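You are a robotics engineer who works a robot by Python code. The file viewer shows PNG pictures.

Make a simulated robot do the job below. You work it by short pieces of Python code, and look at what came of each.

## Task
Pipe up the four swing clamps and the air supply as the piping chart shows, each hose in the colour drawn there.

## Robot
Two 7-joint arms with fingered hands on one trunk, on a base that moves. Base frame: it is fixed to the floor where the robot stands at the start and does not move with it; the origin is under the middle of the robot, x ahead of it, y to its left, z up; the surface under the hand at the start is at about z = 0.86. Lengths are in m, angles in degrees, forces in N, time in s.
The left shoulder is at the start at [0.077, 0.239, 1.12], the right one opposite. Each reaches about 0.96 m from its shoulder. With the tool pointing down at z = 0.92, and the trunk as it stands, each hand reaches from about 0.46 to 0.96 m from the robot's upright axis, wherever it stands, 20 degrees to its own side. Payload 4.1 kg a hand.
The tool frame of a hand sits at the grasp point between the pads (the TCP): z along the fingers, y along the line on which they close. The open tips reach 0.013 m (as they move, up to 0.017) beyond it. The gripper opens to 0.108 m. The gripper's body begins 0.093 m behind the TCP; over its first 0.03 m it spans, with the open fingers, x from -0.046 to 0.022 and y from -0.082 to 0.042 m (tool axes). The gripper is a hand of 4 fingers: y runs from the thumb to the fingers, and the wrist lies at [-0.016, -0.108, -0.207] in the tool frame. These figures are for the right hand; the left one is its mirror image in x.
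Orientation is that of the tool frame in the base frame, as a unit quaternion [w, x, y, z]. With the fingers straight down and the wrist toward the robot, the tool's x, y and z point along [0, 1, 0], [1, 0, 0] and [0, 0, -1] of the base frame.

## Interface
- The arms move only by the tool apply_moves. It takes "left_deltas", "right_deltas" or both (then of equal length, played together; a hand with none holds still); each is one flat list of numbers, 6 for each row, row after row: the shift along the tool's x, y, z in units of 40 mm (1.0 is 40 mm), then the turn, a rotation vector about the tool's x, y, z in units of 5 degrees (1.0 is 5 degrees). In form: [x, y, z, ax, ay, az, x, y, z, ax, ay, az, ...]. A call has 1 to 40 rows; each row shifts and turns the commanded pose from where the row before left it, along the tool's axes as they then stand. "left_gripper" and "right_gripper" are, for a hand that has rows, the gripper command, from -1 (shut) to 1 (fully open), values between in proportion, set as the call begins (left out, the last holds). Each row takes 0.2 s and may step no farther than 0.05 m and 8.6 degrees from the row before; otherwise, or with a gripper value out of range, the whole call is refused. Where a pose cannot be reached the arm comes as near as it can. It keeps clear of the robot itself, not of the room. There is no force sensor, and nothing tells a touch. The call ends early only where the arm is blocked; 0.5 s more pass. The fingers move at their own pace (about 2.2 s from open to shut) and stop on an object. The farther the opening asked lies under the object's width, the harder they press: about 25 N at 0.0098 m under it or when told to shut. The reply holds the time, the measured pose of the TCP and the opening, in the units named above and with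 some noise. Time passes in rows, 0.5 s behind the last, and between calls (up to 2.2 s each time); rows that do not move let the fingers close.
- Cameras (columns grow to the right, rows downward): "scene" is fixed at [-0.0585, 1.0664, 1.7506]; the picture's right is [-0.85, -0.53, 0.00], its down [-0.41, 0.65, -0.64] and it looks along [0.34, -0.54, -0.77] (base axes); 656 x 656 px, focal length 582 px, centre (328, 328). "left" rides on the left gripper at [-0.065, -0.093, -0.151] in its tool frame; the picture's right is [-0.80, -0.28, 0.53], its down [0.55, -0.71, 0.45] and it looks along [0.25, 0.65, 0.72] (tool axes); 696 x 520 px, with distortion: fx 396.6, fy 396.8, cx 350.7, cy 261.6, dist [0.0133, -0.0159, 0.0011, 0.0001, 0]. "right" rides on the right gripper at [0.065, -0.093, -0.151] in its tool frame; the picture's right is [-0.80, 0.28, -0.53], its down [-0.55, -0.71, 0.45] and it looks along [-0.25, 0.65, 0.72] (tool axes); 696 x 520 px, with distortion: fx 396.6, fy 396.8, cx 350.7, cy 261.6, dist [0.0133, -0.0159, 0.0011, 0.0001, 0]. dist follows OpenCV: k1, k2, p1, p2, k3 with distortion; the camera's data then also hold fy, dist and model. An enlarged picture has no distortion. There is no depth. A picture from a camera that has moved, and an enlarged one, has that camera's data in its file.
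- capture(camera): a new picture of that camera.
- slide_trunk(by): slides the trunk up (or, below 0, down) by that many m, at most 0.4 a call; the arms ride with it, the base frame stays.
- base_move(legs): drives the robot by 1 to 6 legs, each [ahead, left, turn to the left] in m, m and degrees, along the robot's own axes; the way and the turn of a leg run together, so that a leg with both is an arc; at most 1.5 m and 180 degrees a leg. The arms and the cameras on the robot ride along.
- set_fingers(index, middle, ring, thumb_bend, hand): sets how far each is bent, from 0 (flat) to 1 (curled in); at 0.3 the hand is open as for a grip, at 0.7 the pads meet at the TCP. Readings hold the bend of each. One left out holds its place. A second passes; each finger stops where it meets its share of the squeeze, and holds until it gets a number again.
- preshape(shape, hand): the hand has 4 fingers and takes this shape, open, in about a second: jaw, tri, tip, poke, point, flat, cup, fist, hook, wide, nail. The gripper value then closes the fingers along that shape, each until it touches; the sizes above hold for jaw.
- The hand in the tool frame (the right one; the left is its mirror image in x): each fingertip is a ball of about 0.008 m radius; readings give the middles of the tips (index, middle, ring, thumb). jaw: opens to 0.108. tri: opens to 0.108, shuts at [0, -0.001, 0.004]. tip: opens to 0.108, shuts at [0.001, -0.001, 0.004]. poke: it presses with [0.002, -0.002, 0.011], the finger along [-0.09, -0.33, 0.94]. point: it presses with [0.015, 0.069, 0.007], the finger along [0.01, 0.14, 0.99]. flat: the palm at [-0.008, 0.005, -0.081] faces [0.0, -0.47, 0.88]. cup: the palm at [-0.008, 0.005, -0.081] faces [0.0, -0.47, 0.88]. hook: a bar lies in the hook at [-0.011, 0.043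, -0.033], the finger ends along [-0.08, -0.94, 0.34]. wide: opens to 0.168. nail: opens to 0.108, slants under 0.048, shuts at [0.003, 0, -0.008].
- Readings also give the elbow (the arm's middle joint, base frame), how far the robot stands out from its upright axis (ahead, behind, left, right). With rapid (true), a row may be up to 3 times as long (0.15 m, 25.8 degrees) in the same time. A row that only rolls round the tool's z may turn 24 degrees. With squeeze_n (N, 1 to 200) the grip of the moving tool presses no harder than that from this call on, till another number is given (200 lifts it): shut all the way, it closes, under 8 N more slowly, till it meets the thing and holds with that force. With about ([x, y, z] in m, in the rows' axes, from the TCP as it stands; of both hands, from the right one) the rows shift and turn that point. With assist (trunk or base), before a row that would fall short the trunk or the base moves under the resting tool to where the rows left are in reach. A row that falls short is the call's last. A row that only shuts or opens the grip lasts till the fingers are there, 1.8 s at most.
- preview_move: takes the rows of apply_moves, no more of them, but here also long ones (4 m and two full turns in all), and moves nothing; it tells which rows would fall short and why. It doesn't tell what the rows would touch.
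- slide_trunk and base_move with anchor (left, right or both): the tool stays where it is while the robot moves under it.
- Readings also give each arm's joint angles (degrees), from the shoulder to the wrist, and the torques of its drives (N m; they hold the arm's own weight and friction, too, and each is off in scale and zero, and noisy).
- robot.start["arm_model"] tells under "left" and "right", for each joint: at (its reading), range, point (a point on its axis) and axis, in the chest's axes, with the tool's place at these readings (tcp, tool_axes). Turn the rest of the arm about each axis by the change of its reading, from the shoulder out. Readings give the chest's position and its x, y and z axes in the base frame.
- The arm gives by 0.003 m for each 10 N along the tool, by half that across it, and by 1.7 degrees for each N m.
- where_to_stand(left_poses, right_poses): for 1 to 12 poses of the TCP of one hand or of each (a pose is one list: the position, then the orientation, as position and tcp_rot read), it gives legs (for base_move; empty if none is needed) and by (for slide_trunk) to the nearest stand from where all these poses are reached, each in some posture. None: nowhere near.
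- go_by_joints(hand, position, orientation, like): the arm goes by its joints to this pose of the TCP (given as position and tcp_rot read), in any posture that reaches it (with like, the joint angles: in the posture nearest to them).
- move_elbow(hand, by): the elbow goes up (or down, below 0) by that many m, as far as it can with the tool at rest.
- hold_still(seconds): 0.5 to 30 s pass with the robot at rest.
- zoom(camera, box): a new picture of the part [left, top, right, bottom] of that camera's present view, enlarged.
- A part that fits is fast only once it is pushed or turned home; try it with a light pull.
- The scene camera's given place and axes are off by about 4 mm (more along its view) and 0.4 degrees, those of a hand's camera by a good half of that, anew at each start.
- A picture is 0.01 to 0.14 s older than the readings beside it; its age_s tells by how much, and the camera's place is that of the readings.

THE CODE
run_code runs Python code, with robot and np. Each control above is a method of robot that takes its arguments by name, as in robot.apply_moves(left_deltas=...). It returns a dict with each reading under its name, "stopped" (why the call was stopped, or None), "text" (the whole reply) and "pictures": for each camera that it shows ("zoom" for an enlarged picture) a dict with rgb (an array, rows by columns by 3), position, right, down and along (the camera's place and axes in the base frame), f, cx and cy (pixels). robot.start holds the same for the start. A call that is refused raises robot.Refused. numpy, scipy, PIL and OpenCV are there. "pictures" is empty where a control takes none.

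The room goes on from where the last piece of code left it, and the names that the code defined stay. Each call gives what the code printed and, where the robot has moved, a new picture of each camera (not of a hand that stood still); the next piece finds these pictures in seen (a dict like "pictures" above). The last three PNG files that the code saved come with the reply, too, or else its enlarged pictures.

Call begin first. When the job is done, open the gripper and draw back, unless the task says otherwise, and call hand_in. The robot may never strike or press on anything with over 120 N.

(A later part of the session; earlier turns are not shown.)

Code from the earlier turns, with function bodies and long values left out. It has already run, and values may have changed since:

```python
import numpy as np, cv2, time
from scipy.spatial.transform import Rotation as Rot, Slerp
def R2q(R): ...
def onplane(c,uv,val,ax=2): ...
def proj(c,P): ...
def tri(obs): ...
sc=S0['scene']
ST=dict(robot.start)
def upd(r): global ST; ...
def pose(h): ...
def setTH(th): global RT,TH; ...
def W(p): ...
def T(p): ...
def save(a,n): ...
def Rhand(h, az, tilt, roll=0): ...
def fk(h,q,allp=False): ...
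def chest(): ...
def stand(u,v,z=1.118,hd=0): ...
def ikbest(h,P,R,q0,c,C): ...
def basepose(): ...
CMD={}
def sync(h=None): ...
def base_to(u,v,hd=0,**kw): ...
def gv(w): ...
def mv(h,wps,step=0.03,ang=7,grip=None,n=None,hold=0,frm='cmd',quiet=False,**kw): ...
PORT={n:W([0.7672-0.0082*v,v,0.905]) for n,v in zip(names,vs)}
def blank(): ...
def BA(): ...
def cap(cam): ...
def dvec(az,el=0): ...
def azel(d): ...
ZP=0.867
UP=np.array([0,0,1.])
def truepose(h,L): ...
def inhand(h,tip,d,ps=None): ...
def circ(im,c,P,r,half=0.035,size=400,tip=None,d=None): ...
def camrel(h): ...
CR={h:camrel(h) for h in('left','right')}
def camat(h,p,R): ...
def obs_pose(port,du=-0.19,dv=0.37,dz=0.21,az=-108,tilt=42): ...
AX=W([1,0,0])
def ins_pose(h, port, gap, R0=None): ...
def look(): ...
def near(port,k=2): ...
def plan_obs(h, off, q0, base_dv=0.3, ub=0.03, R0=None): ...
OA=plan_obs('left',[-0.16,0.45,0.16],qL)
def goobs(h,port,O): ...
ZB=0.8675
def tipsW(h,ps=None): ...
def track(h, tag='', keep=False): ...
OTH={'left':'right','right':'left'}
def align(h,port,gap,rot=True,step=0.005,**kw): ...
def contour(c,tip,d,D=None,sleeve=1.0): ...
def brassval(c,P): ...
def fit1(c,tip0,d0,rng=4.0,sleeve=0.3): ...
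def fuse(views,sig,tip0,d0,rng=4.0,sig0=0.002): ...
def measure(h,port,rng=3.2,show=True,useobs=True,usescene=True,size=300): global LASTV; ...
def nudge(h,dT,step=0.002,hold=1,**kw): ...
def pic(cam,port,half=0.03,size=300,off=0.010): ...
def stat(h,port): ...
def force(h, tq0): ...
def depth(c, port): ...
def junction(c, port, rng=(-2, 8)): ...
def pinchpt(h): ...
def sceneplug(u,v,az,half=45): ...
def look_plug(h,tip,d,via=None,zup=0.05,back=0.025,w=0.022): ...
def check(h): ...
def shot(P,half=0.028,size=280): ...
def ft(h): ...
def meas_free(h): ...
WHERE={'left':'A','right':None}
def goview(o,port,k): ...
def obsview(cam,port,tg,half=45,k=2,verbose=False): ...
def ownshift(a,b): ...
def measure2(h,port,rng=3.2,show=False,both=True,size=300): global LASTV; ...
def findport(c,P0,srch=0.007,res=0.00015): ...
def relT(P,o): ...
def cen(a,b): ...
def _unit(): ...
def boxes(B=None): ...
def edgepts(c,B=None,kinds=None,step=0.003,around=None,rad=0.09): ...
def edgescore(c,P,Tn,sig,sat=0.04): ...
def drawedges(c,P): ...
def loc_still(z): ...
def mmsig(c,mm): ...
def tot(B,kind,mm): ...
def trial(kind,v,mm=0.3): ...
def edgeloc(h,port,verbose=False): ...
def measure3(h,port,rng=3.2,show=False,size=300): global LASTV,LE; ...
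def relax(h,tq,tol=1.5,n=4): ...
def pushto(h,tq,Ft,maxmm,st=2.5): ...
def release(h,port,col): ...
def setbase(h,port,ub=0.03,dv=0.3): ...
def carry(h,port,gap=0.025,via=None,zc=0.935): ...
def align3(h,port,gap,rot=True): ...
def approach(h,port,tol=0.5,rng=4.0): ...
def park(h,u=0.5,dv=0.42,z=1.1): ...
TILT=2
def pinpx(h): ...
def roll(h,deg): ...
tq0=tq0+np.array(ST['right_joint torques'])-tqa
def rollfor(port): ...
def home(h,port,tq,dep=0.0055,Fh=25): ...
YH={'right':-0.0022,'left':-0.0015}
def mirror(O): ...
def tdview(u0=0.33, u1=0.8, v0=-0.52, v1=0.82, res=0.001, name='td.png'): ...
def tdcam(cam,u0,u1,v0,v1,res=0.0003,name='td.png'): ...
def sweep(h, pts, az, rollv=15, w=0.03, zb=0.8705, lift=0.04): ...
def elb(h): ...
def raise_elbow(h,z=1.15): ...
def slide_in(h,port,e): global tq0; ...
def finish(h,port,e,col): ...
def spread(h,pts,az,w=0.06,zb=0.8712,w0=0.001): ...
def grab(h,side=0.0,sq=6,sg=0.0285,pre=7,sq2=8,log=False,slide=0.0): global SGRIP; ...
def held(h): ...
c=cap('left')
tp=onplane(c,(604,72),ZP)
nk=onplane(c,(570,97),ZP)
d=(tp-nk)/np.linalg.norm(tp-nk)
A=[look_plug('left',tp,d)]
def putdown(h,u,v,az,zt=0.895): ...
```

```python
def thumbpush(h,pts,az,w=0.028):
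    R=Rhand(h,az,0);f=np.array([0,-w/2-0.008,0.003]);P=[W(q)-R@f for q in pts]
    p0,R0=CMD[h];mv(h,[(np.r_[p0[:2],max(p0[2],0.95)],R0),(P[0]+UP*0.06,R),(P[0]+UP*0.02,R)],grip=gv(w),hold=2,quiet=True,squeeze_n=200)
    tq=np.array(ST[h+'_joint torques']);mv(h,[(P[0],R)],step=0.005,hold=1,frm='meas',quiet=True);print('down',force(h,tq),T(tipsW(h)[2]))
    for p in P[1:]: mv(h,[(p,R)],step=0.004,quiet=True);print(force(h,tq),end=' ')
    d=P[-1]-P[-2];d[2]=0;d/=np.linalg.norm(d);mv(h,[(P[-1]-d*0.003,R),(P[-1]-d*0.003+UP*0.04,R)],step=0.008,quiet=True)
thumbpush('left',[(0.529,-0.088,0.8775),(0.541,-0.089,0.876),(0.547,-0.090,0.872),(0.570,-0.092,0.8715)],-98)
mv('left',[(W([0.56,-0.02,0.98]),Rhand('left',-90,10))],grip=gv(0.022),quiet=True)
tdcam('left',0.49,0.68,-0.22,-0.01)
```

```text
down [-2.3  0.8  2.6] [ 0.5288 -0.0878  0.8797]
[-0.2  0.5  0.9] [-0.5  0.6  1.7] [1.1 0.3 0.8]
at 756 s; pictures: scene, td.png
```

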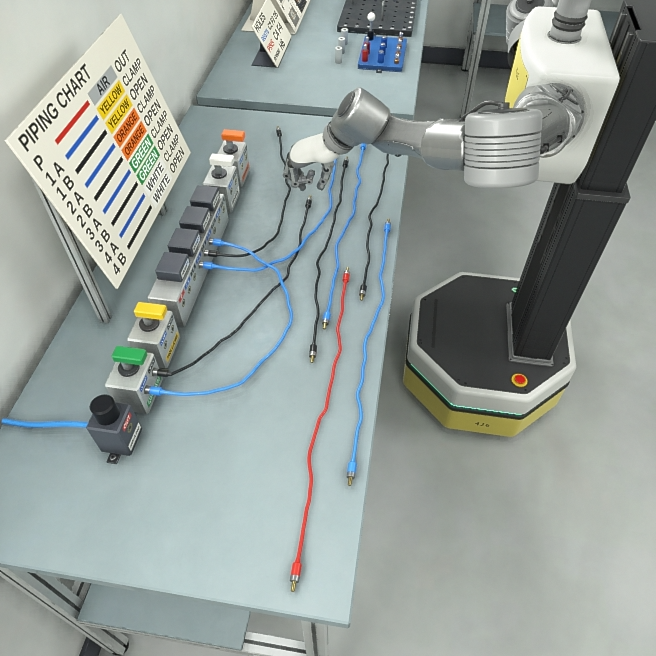

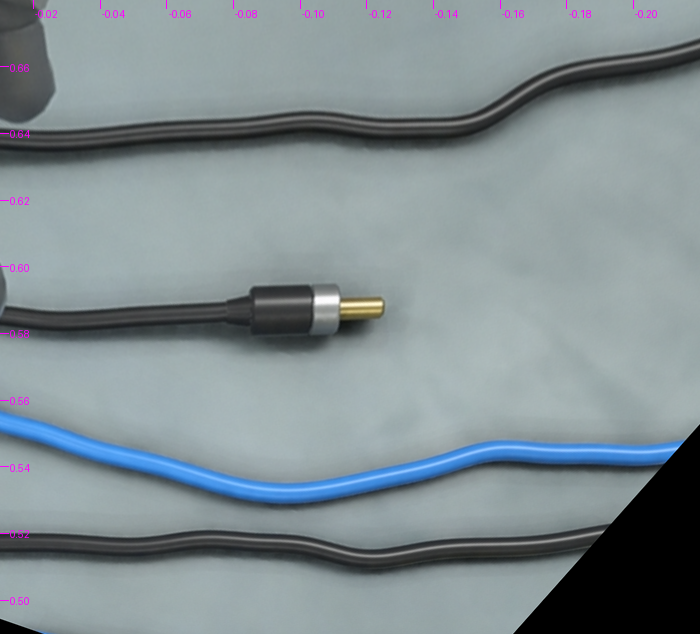

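```python
base_to(0.03,-0.23)
A=[look_plug('left',W([0.587,-0.125,ZP]),dvec(-89))]
A.append(grab('left'))
if held('left'):
    A.append(carry('left','3B',via=[(W([0.63,0.0,0.94]),Rhand('left',-45,TILT))],zc=0.935))
    goview('right','3B','A');print(elb('right'),elb('left'))
if held('left'): e=approach('left','3B');A.append(LASTV)
save(np.hstack(A),'a.png')
```

```text
base (array([ 0.0293, -0.2312]), np.float64(-0.20000000000000284))
own: tip [ 0.5867 -0.1239  0.867 ] az -88.1 0.6 q [ 109.   66. -122.  139.   41.  -59.  116.]
press [ 1.4 -1.  -7.5] steps 0 tips z [0.8698 0.8694 0.8701] [402.2 322.4]
   closed w 0.0108 [ -9.1  12.2   4.    9.6  12.3   4.1  -0.3 -14.2   3.1] [401.8 323. ]
   40 w 0.0092 [ -9.1  12.2   4.    9.6  12.3   4.1  -0.3 -14.2   3.1] [402.1 323.4]
held? score 0.56 tip [-29.4  -2.1   7.5] dir [-0.998  0.011  0.023] w 0.0092 [ 12.2  12.3 -14.2]
left at [0.7066 0.0814 0.9152] err mm [-0.3 -1.4 -1.4] deg [ 0.   0.1 -0.4] w 0.0072 q [ 108.   53. -119.  101.   90.  -86.  152.]
held? score 0.5 tip [-27.1   1.    5.2] dir [-0.997  0.064 -0.008] w 0.0072 [ 11.1  10.7 -12.3]
[ 0.3908 -0.7138  1.0118] [0.4401 0.1629 1.2854]
tip-port [-25.39  -0.78   2.88] az,el [-3.8 13. ] [('l', 0.54, 0.0, 0.0), ('r', 0.45, -0.0, -0.0)] n 4 edge 0.55 [ 2.5 -2.3  0.9] inhand [-26.8  -1.2   3.9] w 0.0076
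tip-port [-5.93  0.39  1.37] az,el [0.3 0.1] [('l', 0.18, -3.8, 0.8), ('r', 0.14, -0.0, -1.7), 'own hidden'] n 4 edge 0.58 [ 3.3 -0.7 -0.3] inhand [-26.8  -1.2   3.9] w 0.0
tip-port [-6.82 -1.88 -0.9 ] az,el [0.3 0.1] [('l', 0.11, 1.6, -5.2), ('r', 0.13, -3.1, 2.7), 'own hidden'] n 4 edge 0.61 [ 1.6 -1.6  0. ] inhand [-26.8  -1.2   3.9] w 0.0
tip-port [-4.05  1.5   0.64] az,el [0.2 0.1] [('l', 0.18, -3.2, 1.5), ('r', 0.12, -0.3, 1.1), 'own hidden'] n 4 edge 0.62 [ 2.3 -1.6  1. ] inhand [-26.8  -1.2   3.9] w 0.0
tip-port [-3.15 -1.33 -2.23] az,el [0.3 0.1] [('l', 0.08, -3.6, 0.8), ('r', 0.13, -1.9, 4.1), 'own hidden'] n 4 edge 0.58 [ 3.  -1.8 -0.1] inhand [-26.8  -1.2   3.9] w 0.0
at 799 s; pictures: scene, right, left, a.png
```

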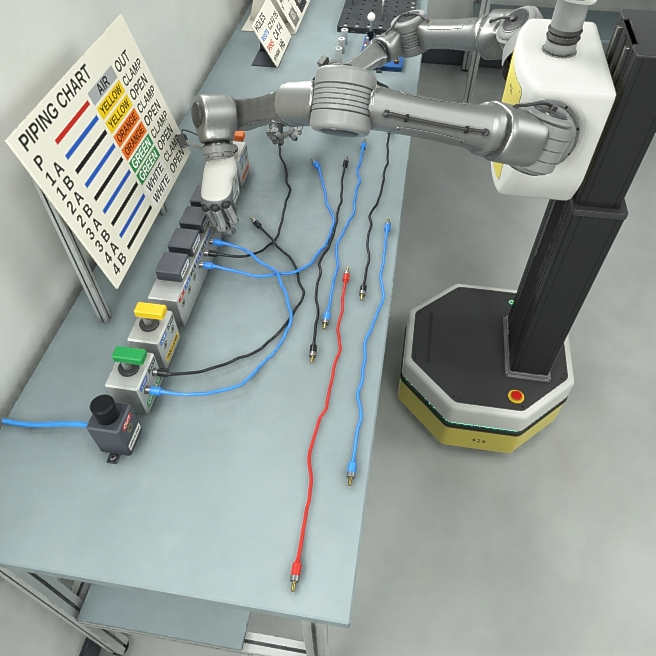

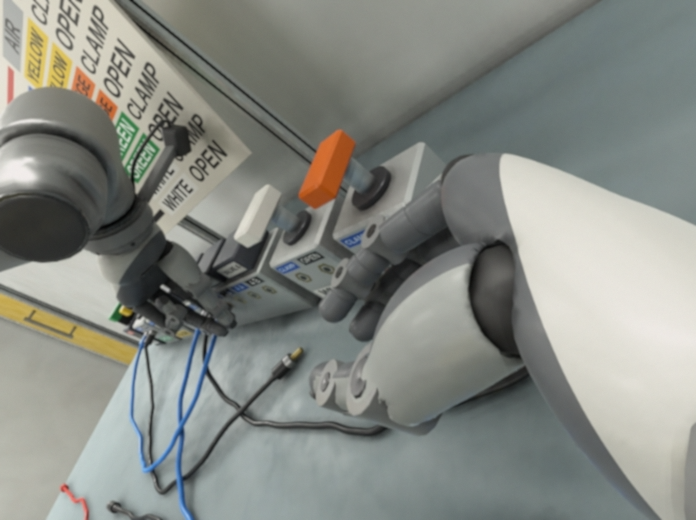

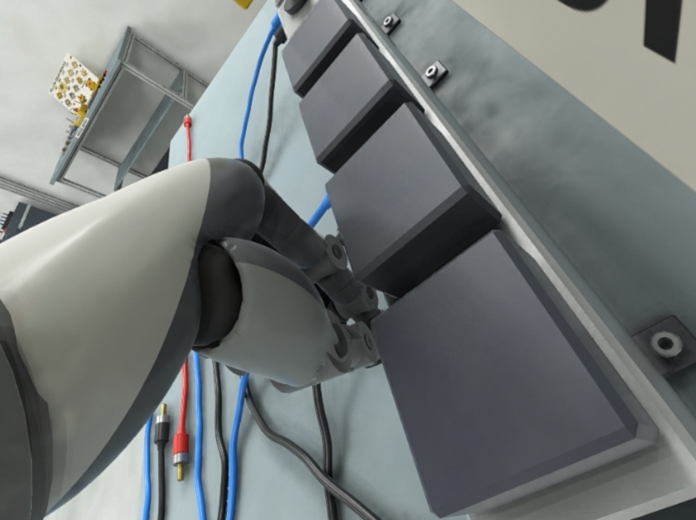

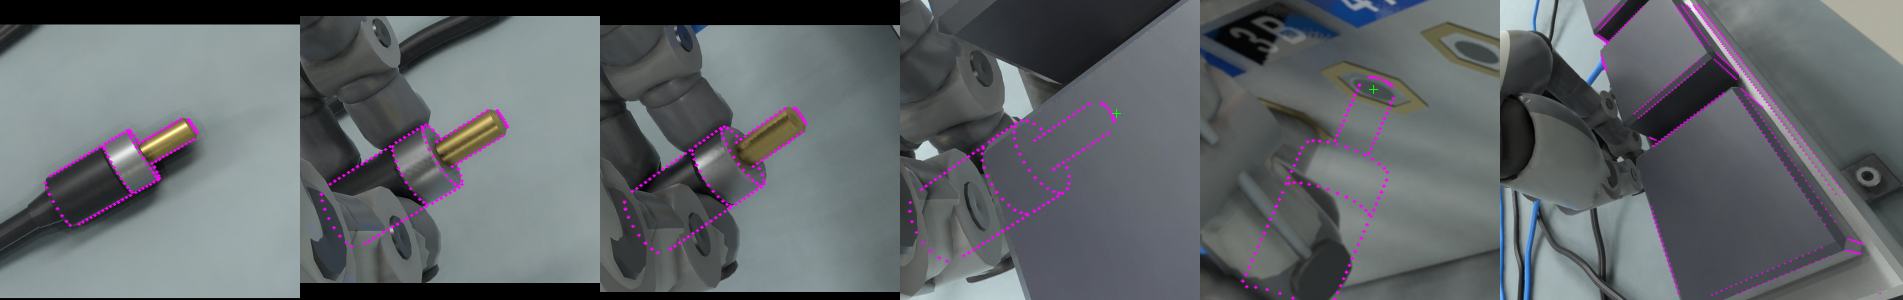

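```python
def approach(h,port,tol=0.5,rng=4.0):
    t,d=measure3(h,port,rng=rng)
    az,el=azel(d)
    if not held(h) or abs(el)>7 or abs(az)>8: print('BAD GRIP');return None
    align3(h,port,0.006)
    for i in range(4):
        if not held(h): print('LOST');return None
        t,d=measure3(h,port)
        e=T(t-PORT[port]);ang=np.degrees(np.arccos(min(1,d@AX)))
        if ang>6: print('BAD GRIP');return None
        if np.hypot(e[1],e[2])<tol*1e-3 and ang<2.0 and e[0]>-0.008 or i==3: break
        align3(h,port,0.005,rot=ang>1.2)
    return e
p,R=CMD['left'];mv('left',[(p+W([-0.03,0,0.015]),R),(p+W([-0.07,0,0.05]),Rhand('left',-10,3))],step=0.01,quiet=True)
mv('left',[(W([0.64,0.04,0.97]),Rhand('left',-40,10))],grip=gv(0.022),quiet=True,squeeze_n=200)
tdcam('left',0.58,0.76,-0.10,0.10)
```

```text
at 805 s; pictures: scene, left, td.png
```

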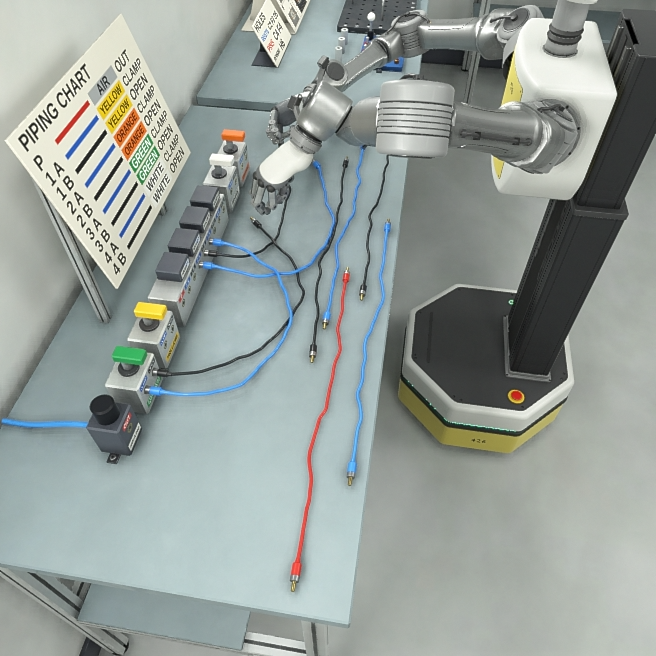

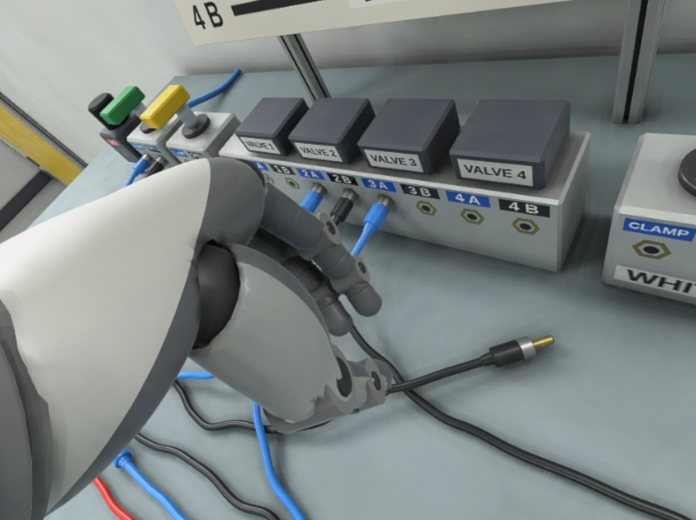

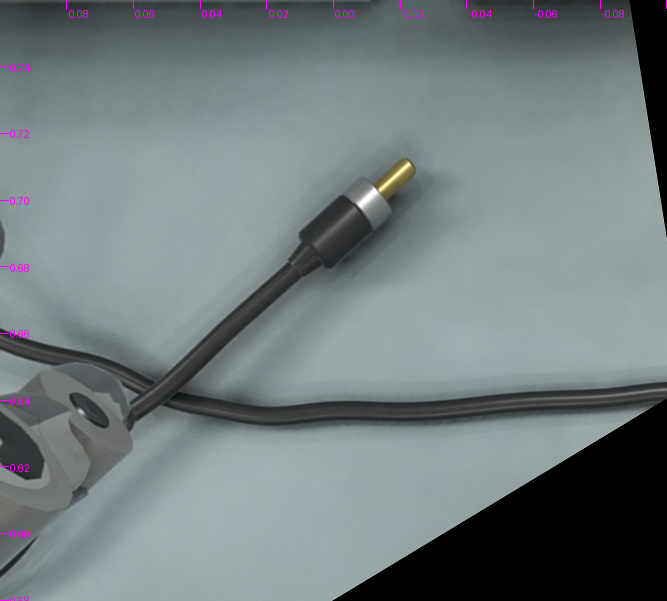

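```python
A=[look_plug('left',W([0.711,-0.023,ZP]),dvec(-42),zup=0.045)]
A.append(grab('left',sq2=9))
if held('left'): A.append(carry('left','3B',zc=0.917))
if held('left'): e=approach('left','3B');A.append(LASTV)
save(np.hstack(A),'a.png')
```

```text
own: tip [ 0.7093 -0.0221  0.867 ] az -47.6 0.54 q [ 110.   59. -122.  123.   65.  -74.  138.]
press [ 0.4 -0.5 -6.3] steps 0 tips z [0.8695 0.8685 0.8693] [405.  324.1]
   closed w 0.0079 [-10.3  11.3   4.7  10.1  10.9   4.9   0.5 -15.8   3.4] [404.  324.6]
   40 w 0.009 [ -8.8  11.1   4.4   9.9  10.2   3.5   0.4 -14.2   3.4] [403.5 323.3]
held? score 0.55 tip [-29.3  -1.8   7.3] dir [-0.998 -0.002  0.03 ] w 0.009 [ 11.1  10.2 -14.2]
left at [0.7053 0.0814 0.9144] err mm [-1.6 -0.7 -1.8] deg [-0.1  0.1  0.2] w 0.0097 q [ 108.   53. -119.  102.   90.  -86.  154.]
held? score 0.55 tip [-29.3   0.4   6.1] dir [-0.998 -0.003  0.031] w 0.0097 [ 11.1  11.5 -14.2]
tip-port [-25.61   0.01  -1.57] az,el [ 0.3 -0.5] [('l', 0.55, 0.0, 0.1), ('r', 0.44, -0.0, -0.1)] n 4 edge 0.58 [ 1.3 -2.3  0.3] inhand [-29.    1.1   7.3] w 0.0097
tip-port [-6.94  0.06  0.69] az,el [ 0.4 -0.6] [('l', 0.55, -0.0, -0.1), ('r', 0.49, 0.0, 0.1)] n 4 edge 0.64 [ 1.5 -1.9  0.1] inhand [-27.5   0.7   6.5] w 0.0097
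tip-port [-5.15  0.34 -1.18] az,el [ 0.7 -0.2] [('l', 0.53, 0.0, 0.1), ('r', 0.48, 0.0, -0.1)] n 3 edge 0.64 [ 1.9 -1.3  1.2] inhand [-27.1   0.8   8.8] w 0.0098
tip-port [-5.12 -0.23  0.34] az,el [ 0.7 -0.1] [('l', 0.55, 0.0, -0.0), ('r', 0.49, -0.0, 0.0)] n 3 edge 0.64 [ 2.4 -1.1  0.7] inhand [-26.6  -1.5   7.8] w 0.0098
at 825 s; pictures: scene, left, a.png
```

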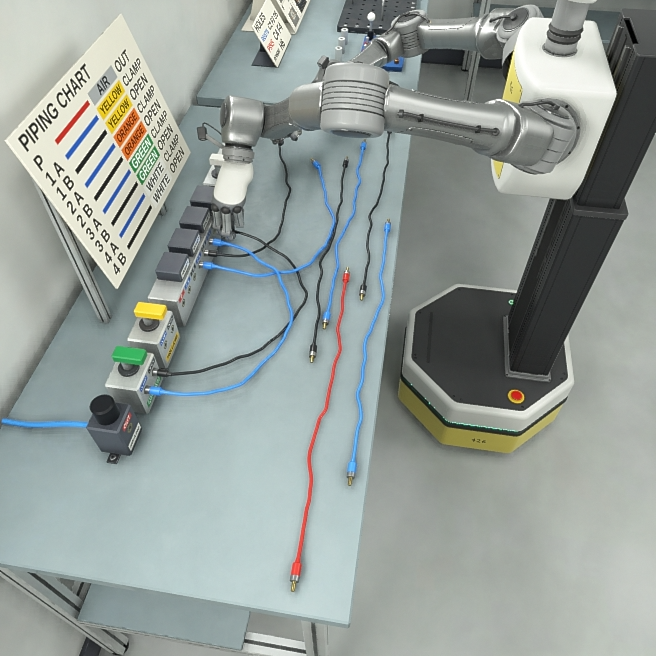

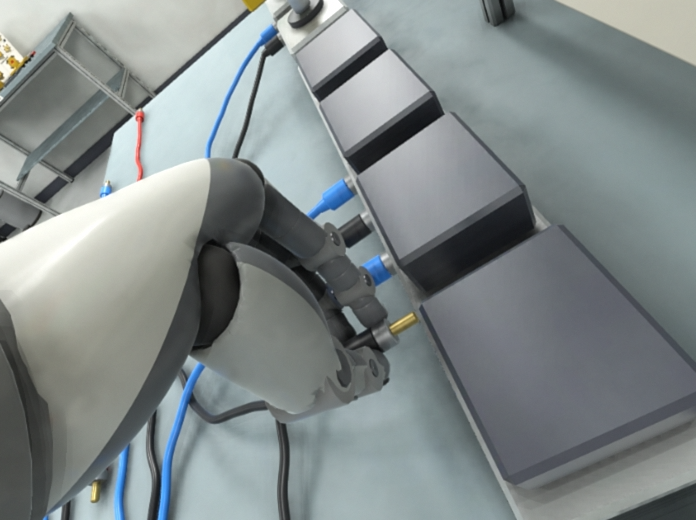

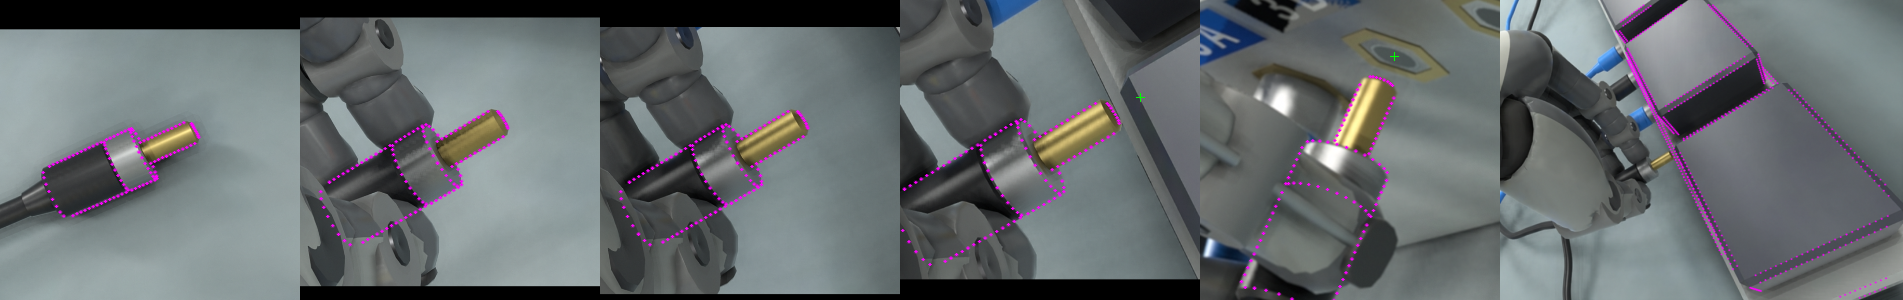

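```python
finish('left','3B',e,'black')
```

```text
[(-0.5, -0.1), (0.5, -0.2), (1.5, 1.0), (2.5, 1.7), (4.0, 3.4), (5.5, 4.9), (7.0, 3.2), (8.5, 3.8), (9.7, 6.1), (10.9, 6.8)] [6.8 0.4 0. ]
relax [ 1.3 -0.8  1.7]
standoff before (6.45, 1.36)
closed [ 4.1 -1.3  2.5] 0.0015 [-10.8   7.1   5.2  10.2   2.9   4.2  -0.3 -15.9   4.3]
push [(2.5, 7.9), (5.0, 11.2), (7.5, 18.0), (10.0, 23.7)]
NOT HOME (4.2, 0.98)
at 849 s; pictures: scene, left, a.png
```

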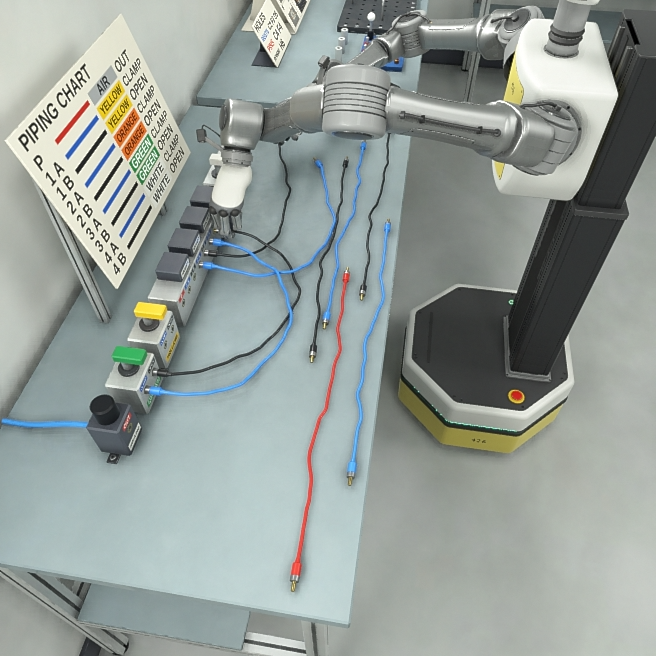

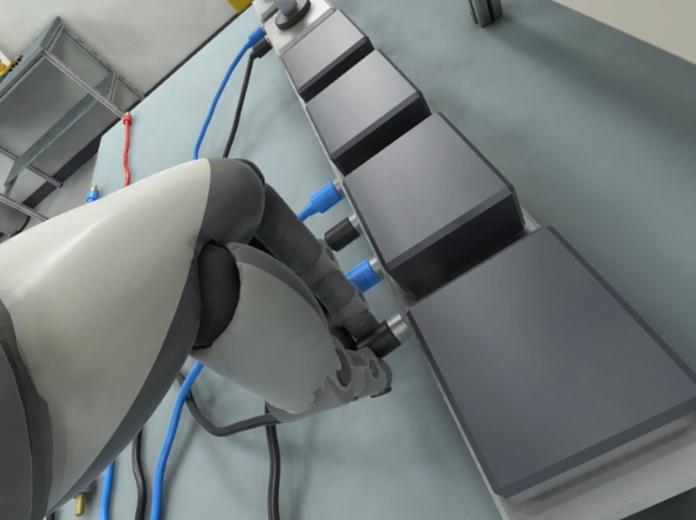

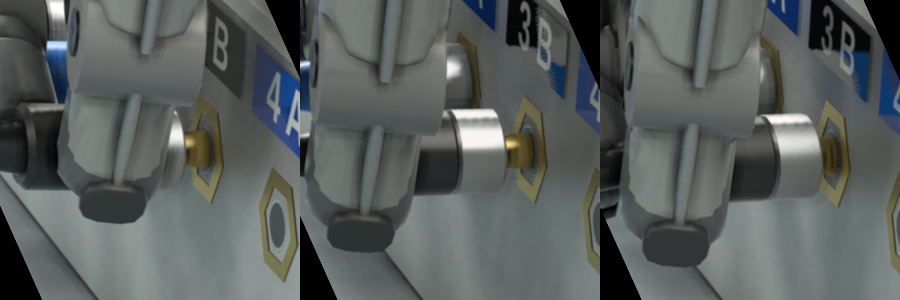

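```python
def sto(h,port):
    va,_=obsview(OTH[h],port,PORT[port]-AX*0.02);return junction(va,port)
def push_home(h,port,tq,Fmax=36):
    for i in range(8):
        j=sto(h,port);F=force(h,tq);print(j,F,end=' | ')
        if (j[0]<1.5 and F[0]>21) or F[0]>Fmax: break
        nudge(h,[0.0016,-np.clip(F[1],-4,4)*0.0001,-np.clip(F[2],-4,4)*0.0001],step=0.0008,hold=0)
    print();return j[0]<1.5
def test_pull(h,port,tq):
    print('pull',pushto(h,tq,-4.5,17,st=4),end=' ');j2=sto(h,port)
    print('push',pushto(h,tq,22,14,st=4));print('relax',relax(h,tq,tol=2.5),'standoff pulled',j2)
ok=push_home('left','3B',tq1);A=[pic('right','3B',half=0.026,off=0.014)]
if ok: test_pull('left','3B',tq1);A+=release('left','3B','black')
save(np.hstack(A),'a.png')
```

```text
(4.2, 0.99) [23.7  1.7  4. ] | (4.0, 0.88) [26.6  1.   2.2] | (3.85, 0.97) [29.3  0.3  3.1] | (3.7, 0.95) [30.8 -0.7  3.3] | (0.05, 1.06) [25.2 -2.5  2.6] | 
pull [(4.0, 16.1), (8.0, 4.2), (11.3, -2.6), (12.1, -3.7)] push [(4.0, 5.1), (8.0, 14.6), (10.8, 24.0)]
relax [ 0.7 -1.1  0.6] standoff pulled (0.15, 1.1)
standoff (1.25, 1.22) 3 (0.85, 1.03)
at 870 s; pictures: scene, left, a.png
```

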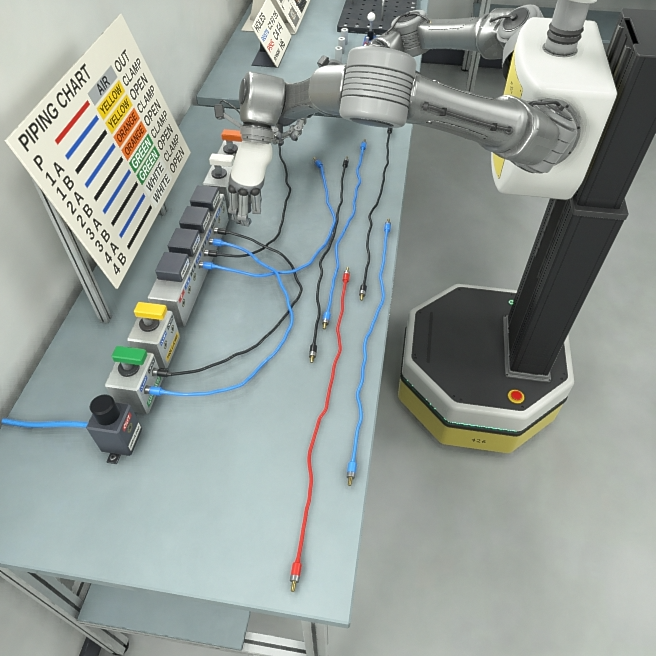

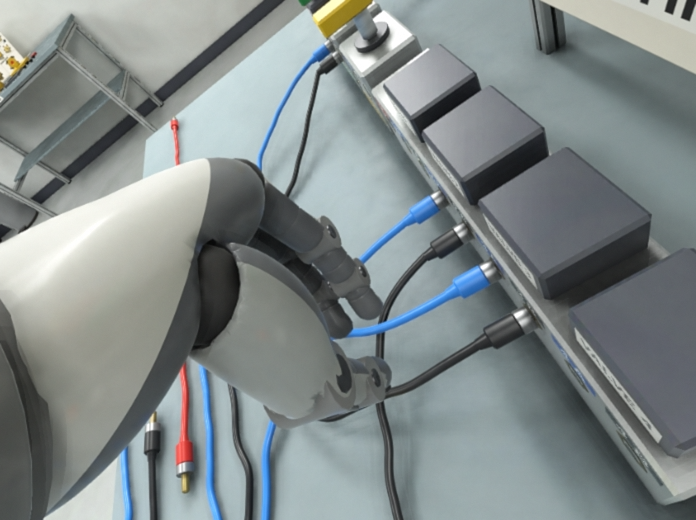

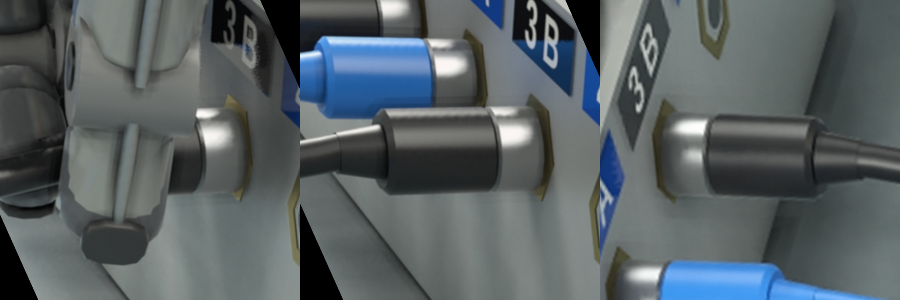

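```python
def home(h,port,tq,dep=0.0065):
    A=[];o=OTH[h];rf=rollfor(port);tilt=9 if rf else 3
    nudge(h,[-0.0012,0,0]);print('relax',relax(h,tq,tol=2))
    upd(robot.apply_moves(**{h+'_deltas':[0]*6*3,h+'_gripper':gv(0.018)}))
    L=edgeloc(h,port);p0,R0=truepose(h,L);R=Rhand(h,0,tilt,5*rf)
    p=PORT[port]+AX*(dep-0.036)-R@np.array([0,YH[h],ZH[h]])
    CMD[h]=(p0,R0);mv(h,[(p,R)],step=0.003,ang=2,hold=1,quiet=True);A.append(pic(o,port,half=0.026,off=0.014))
    va,_=obsview(o,port,PORT[port]-AX*0.02);j0=junction(va,port,(4,12));print('standoff before',j0)
    if j0[1]<0.5: print('PLUG NOT SEEN');return False,A
    du=0.0139-j0[0]*1e-3-dep+XH[h]
    if abs(du)>0.0006: nudge(h,[du,0,0])
    tq=np.array(ST[h+'_joint torques']);globals()['tq1']=tq
    upd(robot.apply_moves(**{h+'_deltas':[0]*6*4,h+'_gripper':-1,'squeeze_n':22}));print('closed',force(h,tq),ST[h+'_grip_width'],ft(h))
    print('push',pushto(h,tq,22,22));ok=push_home(h,port,tq);A.append(pic(o,port,half=0.026,off=0.014))
    if not ok: print('NOT HOME');return False,A
    test_pull(h,port,tq);return True,A
ZH={'right':0.003,'left':0.004};XH={'right':0.0,'left':0.001}
def finish(h,port,e,col):
    if e is None: return False
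    ok,A=slide_in(h,port,e)
    if ok: ok,B=home(h,port,tq0);A+=B
    if ok: A+=release(h,port,col)
    save(np.hstack(A),'a.png');return ok
def carry(h,port,gap=0.025,via=None,zc=0.925):
    p1,R1=ins_pose(h,port,gap,Rhand(h,0,TILT,8*rollfor(port)));p0,R0=CMD[h]
    wps=[(np.r_[p0[:2],max(p0[2],zc)],R0)]+(via or [])+[(np.r_[(p1-AX*0.025)[:2],zc],R1),(p1,R1)]
    ok=mv(h,wps,step=0.012,ang=4,hold=2);return check(h)
mv('right',[(CMD['right'][0]+UP*0.1,None),(W([0.47,-0.75,1.12]),Rhand('right',90,15))],quiet=True);WHERE['right']=None
mv('left',[(W([0.58,-0.1,1.0]),Rhand('left',-80,10))],quiet=True)
mv('right',[(W([0.47,-1.0,1.15]),Rhand('right',80,15))])
blank()
```

```text
STOPPED: stopped in row 1 (right hand): the arm was blocked; the commanded pose is now the measured one
t: 872.4
right at [ 0.66   -0.2246  0.9624] err mm [ 190.   525.4 -157.6] deg [63.3 12.4  1.9] w 0.0171 q [  43.   44.  -42.   95.  -82.   27. -128.]
right at [ 0.5131 -0.8215  1.1078] err mm [ 43.1 178.5 -42.2] deg [14.4  1.7  2.3] w 0.0171 q [  13.   78.   34.   75.  -86.   98. -172.]
at 881 s; pictures: scene, right, left, x.png
```

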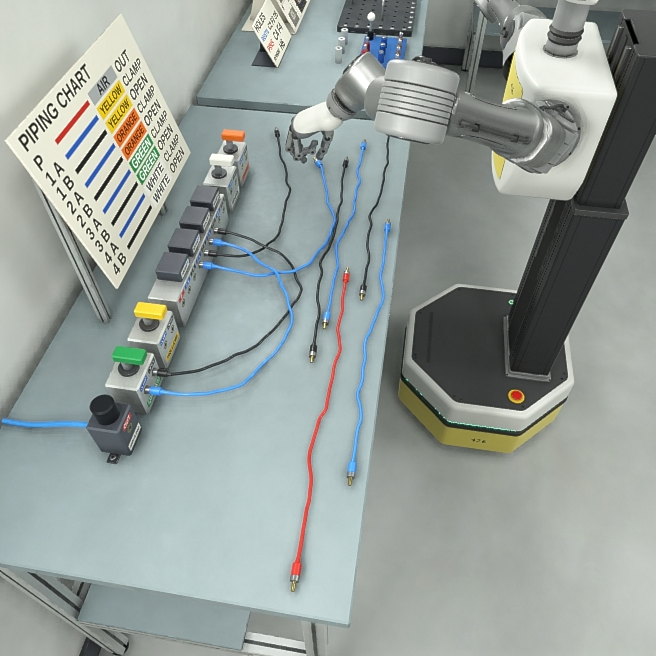

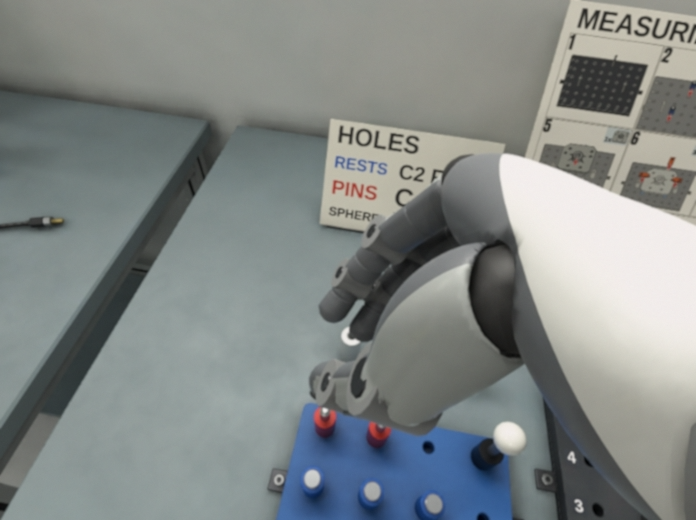

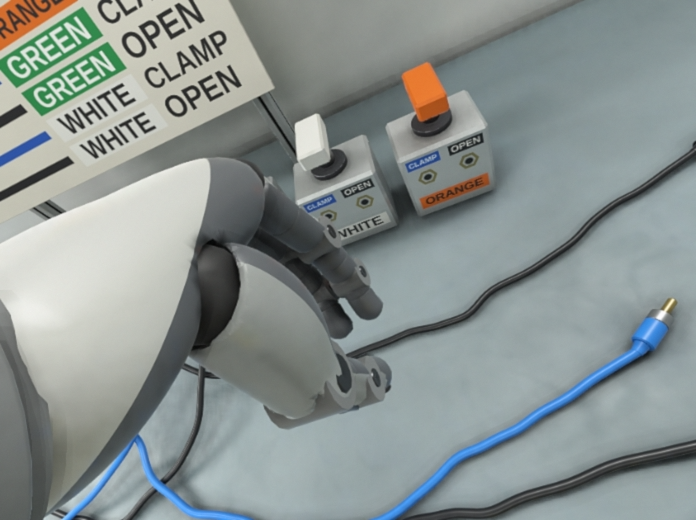

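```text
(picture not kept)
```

```python
print(ST['text'][:400])
c,C=chest()
def skel(h,q):
    P,R_,pts=fk(h,q,True);return np.array([T(c+C@p) for p in pts[3:]]+[T(c+C@P)])
print('before',skel('right',[53.0, 53.4, -63.6, 96.2, -48.0, 11.8, -151.2]));print('blocked',skel('right',[43,44,-42,95,-82,27,-128]));print('now',skel('right',ST['right_joint angles']),elb('right'))
cs=cap('scene');cr=cap('right')
print('ball',T(tri([(cs,(371,17)),(cr,(509,438))])[0]))
a=sc['rgb'][0:130,190:440];b=cs['rgb'][0:130,190:440]
save(cv2.resize(np.vstack([a,b]),None,fx=3,fy=3,interpolation=cv2.INTER_CUBIC),'a.png')
```

```text
t: 880.8
left_position: [0.568, 0.134, 1.0015]
left_tcp_rot: [0.079, 0.478, 0.874, -0.045]
left_grip_width: 0.0199
left_shape: tri
left_bend: [0.63, 0.63, 0.95, 0.62]
left_fingertips: [[-0.0093, 0.0169, 0.0058], [0.0096, 0.0169, 0.0047], [0.0274, -0.0086, -0.0599], [-0.0002, -0.0183, 0.0032]]
left_joint angles: [117.0, 70.0, -114.3, 143.1, 55.1, -61.2, 121.9]
left_joint torques: [15.38, 1.35, 6.46
before [[ 0.3852 -0.7232  1.0075]
 [ 0.4731 -0.6616  0.9826]
 [ 0.5922 -0.4619  1.0064]
 [ 0.6176 -0.4149  0.9932]
 [ 0.6668 -0.2435  0.9672]]
blocked [[ 0.371  -0.693   0.9366]
 [ 0.4657 -0.6365  0.9364]
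 [ 0.5813 -0.4461  1.0073]
 [ 0.6067 -0.3991  0.9945]
 [ 0.656  -0.2275  0.9695]]
now [[ 0.1661 -0.8515  1.0644]
 [ 0.2381 -0.9141  1.1195]
 [ 0.3989 -0.9261  1.2887]
 [ 0.4319 -0.9085  1.2483]
 [ 0.5093 -0.8235  1.1095]] [ 0.1663 -0.8455  1.0688]
ball [ 0.5357 -0.9568  0.9488]
at 881 s; pictures: a.png
```

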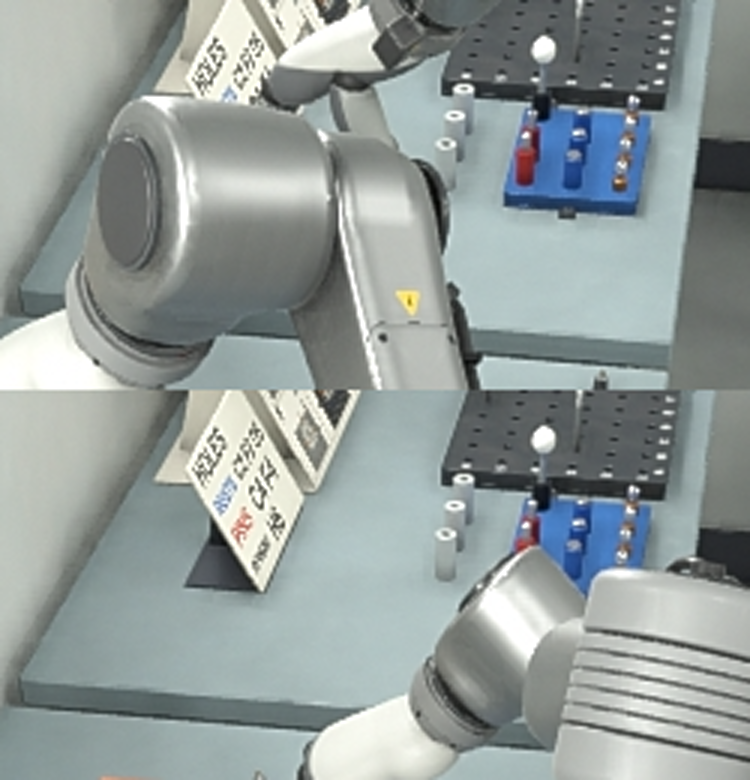

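```python
for zc in(1.25,1.32):
    c,C=stand(0.03,0.3,zc)
    for nm,hh,P,R_,q0 in[('ins','right',W([0.745,0,0.915]),Rhand('right',0,2),[100,48,-110,72,-90,92,-48]),('ins roll+','right',W([0.745,0,0.915]),Rhand('right',0,5,9),[100,48,-110,72,-90,92,-48]),('ins roll-','right',W([0.745,0,0.915]),Rhand('right',0,5,-9),[100,48,-110,72,-90,92,-48]),
        ('pick.49','right',W([0.49,0.15,0.871]),Rhand('right',90,2),[100,66,-100,120,-117,63,-94]),('pick.39','right',W([0.39,0.15,0.871]),Rhand('right',90,2),[100,66,-100,120,-117,63,-94]),
        ('obs','left',W([0.761,0,0.91])+OA[0],OA[1],[54,55,-68,112,34,-8,128])]:
        q,e,m,j=ikbest(hh,P,R_,q0,c,C);print(zc,nm,np.round(q),round(e,3),round(m),j,'elbow',T(c+C@fk(hh,q,True)[2][3]))
```

```text
1.25 ins [  90.   39. -112.   58.  -95.   82.  -51.] 0.0 33 6 elbow [ 0.4844 -0.0477  1.293 ]
1.25 ins roll+ [  88.   45. -108.   63.  -94.   76.  -50.] 0.0 39 6 elbow [ 0.4699 -0.0867  1.2953]
1.25 ins roll- [  91.   35. -115.   59. -101.   85.  -44.] 0.0 30 6 elbow [ 0.4915 -0.0216  1.2908]
1.25 pick.49 [  82.   52. -105.  131. -149.   72.  -65.] 0.009 13 4 elbow [ 0.4447 -0.1374  1.2733]
1.25 pick.39 [  98.   26. -130.  144. -155.   84.  -23.] 0.054 0 4 elbow [0.4981 0.0397 1.3184]
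1.25 obs [ 43.  47. -69. 101.  35.  -0. 114.] 0.0 43 4 elbow [0.3579 0.7634 1.0715]
1.32 ins [  82.   34. -110.   51.  -99.   79.  -51.] 0.0 36 6 elbow [ 0.4873 -0.0354  1.3074]
1.32 ins roll+ [  82.   40. -108.   57.  -97.   72.  -50.] 0.0 39 3 elbow [ 0.476  -0.0725  1.3165]
1.32 ins roll- [  83.   30. -113.   51. -105.   83.  -44.] 0.0 32 6 elbow [ 0.493  -0.009   1.3026]
1.32 pick.49 [  80.   44. -114.  124. -158.   69.  -56.] 0.016 6 5 elbow [ 0.4634 -0.101   1.31  ]
1.32 pick.39 [  87.   26. -131.  136. -162.   85.  -27.] 0.027 2 5 elbow [0.4982 0.0201 1.3113]
1.32 obs [ 42.  43. -74.  94.  49.   6.  98.] 0.0 50 4 elbow [0.3585 0.7451 1.1215]
at 881 s; pictures: none, as the robot has not moved
```

```python
ZC=1.25
def eval_obs(x,off,ub=0.0,dv=0.3):
    h='left';Pp=W([0.761,0,0.91]);cp=Pp+W(off);a,B,_=CR[h];R=Rot.from_rotvec(W(np.radians(x))).as_matrix()@OA[1];p=cp-R@a
    hp=np.array([[0,0,0.012],[0,0.045,-0.045],[0.03,0.04,-0.05],[-0.016,0.03,-0.1],[0,-0.05,-0.06],[0.016,-0.108,-0.207],[0.016,-0.14,-0.25]]);pts=(hp@R.T+p)@RT
    uv=proj(camat(h,p,R),Pp)
    if not(420<uv[0]<620 and 70<uv[1]<420) or pts[:,2].min()<0.972 or pts[:,0].max()>0.69 or pts[5:,2].min()<1.03: return None
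    c,C=stand(ub,dv,ZC);q,e,m,j=ikbest(h,p,R,[70,55,-80,110,58,-36,88],c,C)
    return dict(x=x,uv=np.round(uv),tcp=T(p),q=np.round(q),e=round(e,3),m=round(m),elb=T(c+C@fk(h,q,True)[2][3]),O=(p-Pp,R),wz=pts[6,2])
rng_=np.random.default_rng(0);res=[];t0=time.time()
while time.time()-t0<40:
    r=eval_obs(rng_.uniform(-40,40,3),[-0.165,0.45,0.19])
    if r and r['e']<0.02: res.append(r)
res.sort(key=lambda r:-min(abs(r['q'][5]),45)-min(r['m'],30)-100*min(r['elb'][2],1.25))
for r in res[:6]: print({k:v for k,v in r.items() if k!='O'})
for ub in(-0.04,-0.08):
    c,C=stand(ub,0.3,ZC)
    for nm,P,R_,q0 in[('ins',W([0.745,0,0.915]),Rhand('right',0,2),[100,48,-110,72,-90,92,-48]),('pick.49',W([0.49,0.15,0.871]),Rhand('right',90,2),[100,66,-100,120,-117,63,-94]),('pick.39',W([0.39,0.15,0.871]),Rhand('right',90,2),[100,66,-100,120,-117,63,-94]),('pick.39b',W([0.39,0.35,0.871]),Rhand('right',90,2),[100,66,-100,120,-117,63,-94])]:
        q,e,m,j=ikbest('right',P,R_,q0,c,C);print(ub,nm,np.round(q),round(e,3),round(m),j,'elbow',T(c+C@fk('right',q,True)[2][3]))
```

```text
-0.04 ins [  86.   27. -110.   29.  -93.   81.  -68.] 0.002 27 4 elbow [0.4278 0.0153 1.2444]
-0.04 pick.49 [  82.   53. -102.  119. -144.   63.  -75.] 0.004 20 5 elbow [ 0.372  -0.1417  1.2765]
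-0.04 pick.39 [  86.   48. -111.  135. -151.   75.  -56.] 0.013 9 4 elbow [ 0.3883 -0.1125  1.2863]
-0.04 pick.39b [ 102.   12. -112.  114. -131.   73.  -40.] 0.0 30 4 elbow [0.4191 0.1489 1.3235]
-0.08 ins [  79.   18.  -41.    7. -160.   83.  -83.] 0.892 4 5 elbow [0.3879 0.0662 1.2149]
-0.08 pick.49 [  85.   51. -105.  111. -140.   57.  -78.] 0.002 24 5 elbow [ 0.34   -0.1273  1.2902]
-0.08 pick.39 [  81.   53. -103.  129. -149.   71.  -67.] 0.008 15 4 elbow [ 0.3321 -0.1417  1.2711]
-0.08 pick.39b [ 100.   16. -111.  109. -131.   69.  -48.] 0.0 33 5 elbow [0.3849 0.1209 1.3184]
at 881 s; pictures: none, as the robot has not moved
```

```python
def geo(x,off):
    h='left';Pp=W([0.761,0,0.91]);cp=Pp+W(off);a,B,_=CR[h];R=Rot.from_rotvec(W(np.radians(x))).as_matrix()@OA[1];p=cp-R@a
    hp=np.array([[0,0,0.012],[0,0.045,-0.045],[0.03,0.04,-0.05],[-0.016,0.03,-0.1],[0,-0.05,-0.06],[0.016,-0.108,-0.207],[0.016,-0.14,-0.25]]);pts=(hp@R.T+p)@RT
    return p,R,pts,proj(camat(h,p,R),Pp),Pp
p,R,pts,uv,_=geo([0,0,0],[-0.165,0.45,0.19]);print(pts,uv)
res=[];t0=time.time()
while time.time()-t0<50:
    x=rng_.uniform(-45,45,3);p,R,pts,uv,Pp=geo(x,[-0.165,0.45,0.20])
    if not(420<uv[0]<620 and 70<uv[1]<420) or pts[:,2].min()<0.96 or pts[:,0].max()>0.71 or pts[5:,2].min()<1.01: continue
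    c,C=stand(0.02,0.3,ZC);q,e,m,j=ikbest('left',p,R,[70,55,-80,110,58,-36,88],c,C)
    if e<0.05: res.append(dict(x=np.round(x),uv=np.round(uv),tcp=np.round(T(p),3),q=np.round(q),e=round(e,3),m=round(m),elb=np.round(T(c+C@fk('left',q,True)[2][3]),2),O=(p-Pp,R),wz=round(pts[6,2],2),umax=round(pts[:,0].max(),2)))
res.sort(key=lambda r:-min(abs(r['q'][5]),45)-min(r['m'],30)-100*min(r['elb'][2],1.25));print(len(res))
for r in res[:7]: print([v for k,v in r.items() if k!='O'])
```

```text
[[0.6515 0.2884 0.9886]
 [0.705  0.3374 0.9916]
 [0.697  0.3491 0.9642]
 [0.7017 0.3894 1.0196]
 [0.6148 0.365  1.0099]
 [0.5806 0.5188 1.0307]
 [0.5566 0.5648 1.0438]] [436.6637 307.7147]
234
[array([ -4.,  36., -19.]), array([424.,  74.]), array([0.533, 0.293, 1.015]), array([ 49.,  53., -60., 111., 127., -32.,  65.]), np.float64(0.0), 33, array([0.36, 0.79, 1.13]), np.float64(1.07), np.float64(0.61)]
[array([ -5.,  39., -17.]), array([434.,  74.]), array([0.532, 0.292, 1.017]), array([ 51.,  54., -62., 112., 128., -31.,  69.]), np.float64(0.0), 32, array([0.36, 0.79, 1.14]), np.float64(1.07), np.float64(0.61)]
[array([ -7.,  41., -17.]), array([429.,  72.]), array([0.53 , 0.288, 1.025]), array([ 49.,  54., -60., 113., 128., -30.,  71.]), np.float64(0.0), 31, array([0.36, 0.79, 1.13]), np.float64(1.07), np.float64(0.6)]
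[array([ 20., -18., -24.]), array([424., 184.]), array([0.634, 0.324, 0.967]), array([ 58.,  51., -67.,  99., 116., -27.,  19.]), np.float64(0.0), 45, array([0.4 , 0.76, 1.16]), np.float64(1.1), np.float64(0.7)]
[array([ 16., -15., -22.]), array([420., 196.]), array([0.631, 0.318, 0.972]), array([ 57.,  51., -66., 100., 117., -26.,  22.]), np.float64(0.0), 44, array([0.39, 0.77, 1.16]), np.float64(1.09), np.float64(0.69)]
[array([ 16., -12., -23.]), array([422., 182.]), array([0.624, 0.32 , 0.969]), array([ 59.,  52., -69., 100., 120., -25.,  23.]), np.float64(0.0), 44, array([0.39, 0.77, 1.17]), np.float64(1.09), np.float64(0.69)]
[array([ 21., -23., -24.]), array([430., 196.]), array([0.645, 0.325, 0.97 ]), array([ 60.,  52., -69.,  99., 117., -24.,  14.]), np.float64(0.0), 45, array([0.4 , 0.76, 1.17]), np.float64(1.1), np.float64(0.71)]
at 881 s; pictures: none, as the robot has not moved
```

```python
class Halt(Exception): pass
_mv=mv
def mv(h,wps,**kw):
    ok=_mv(h,wps,**kw)
    e=np.linalg.norm(pose(h)[0]-CMD[h][0])
    if not ok or e>0.02:
        print('fell short/blocked',h,round(e,3),ST[h+'_joint angles'],elb(h));sync(h);raise Halt()
    E=elb(h)
    if E[2]<1.03 and E[0]>0.25: print('LOW ELBOW',h,E);raise Halt()
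    return ok
p,R,pts,uv,Pp=geo(np.array([-2,33,-16]),[-0.165,0.45,0.20]);c,C=stand(0.02,0.3,ZC);q,e,m,j=ikbest('left',p,R,[70,55,-80,110,58,-36,88],c,C)
print(uv,T(p),np.round(q),e,m,T(c+C@fk('left',q,True)[2][3]));QOBS={'left':q,'right':q*np.array([1,1,1,1,-1,-1,-1])}
OA2=(p-Pp,R);OBS={'left':{'A':OA2},'right':{'A':mirror(OA2)}}
upd(robot.slide_trunk(by=0.13));sync();print(ST['chest position'],T(pose('right')[0]),T(pose('left')[0]))
(u0,v0),_=basepose();c,C=chest()
P=W([u0+0.48,v0-0.36,1.2]);R=Rhand('right',70,20);q,e,m,j=ikbest('right',P,R,[90,70,-90,120,-100,50,-100],c,C);print(np.round(q),e,m,T(c+C@fk('right',q,True)[2][3]))
r=upd(robot.go_by_joints(hand='right',position=P.tolist(),orientation=R2q(R),like=[float(x) for x in q]));sync();print(ST['right_joint angles'],elb('right'),elb('left'))
```

```text
[435.9676 102.478 ] [0.5453 0.2951 1.0042] [ 54.  55. -67. 111. 127. -26.  64.] 0.00010638074892608968 32.70911004633612 [0.3717 0.7886 1.1554]
[0.1246, -0.2024, 1.2479] [ 0.513  -0.8217  1.2378] [ 0.5765 -0.0976  1.1304]
[  37.  117.  -26.  123.  -84.   50. -116.] 0.0030090882489726104 20.75144837556965 [ 0.1059 -0.823   1.4159]
[35.2, 118.9, -26.3, 123.3, -81.9, 47.1, -117.4] [ 0.0974 -0.8115  1.4319] [0.3602 0.2404 1.4584]
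at 885 s; pictures: scene, right, left
```

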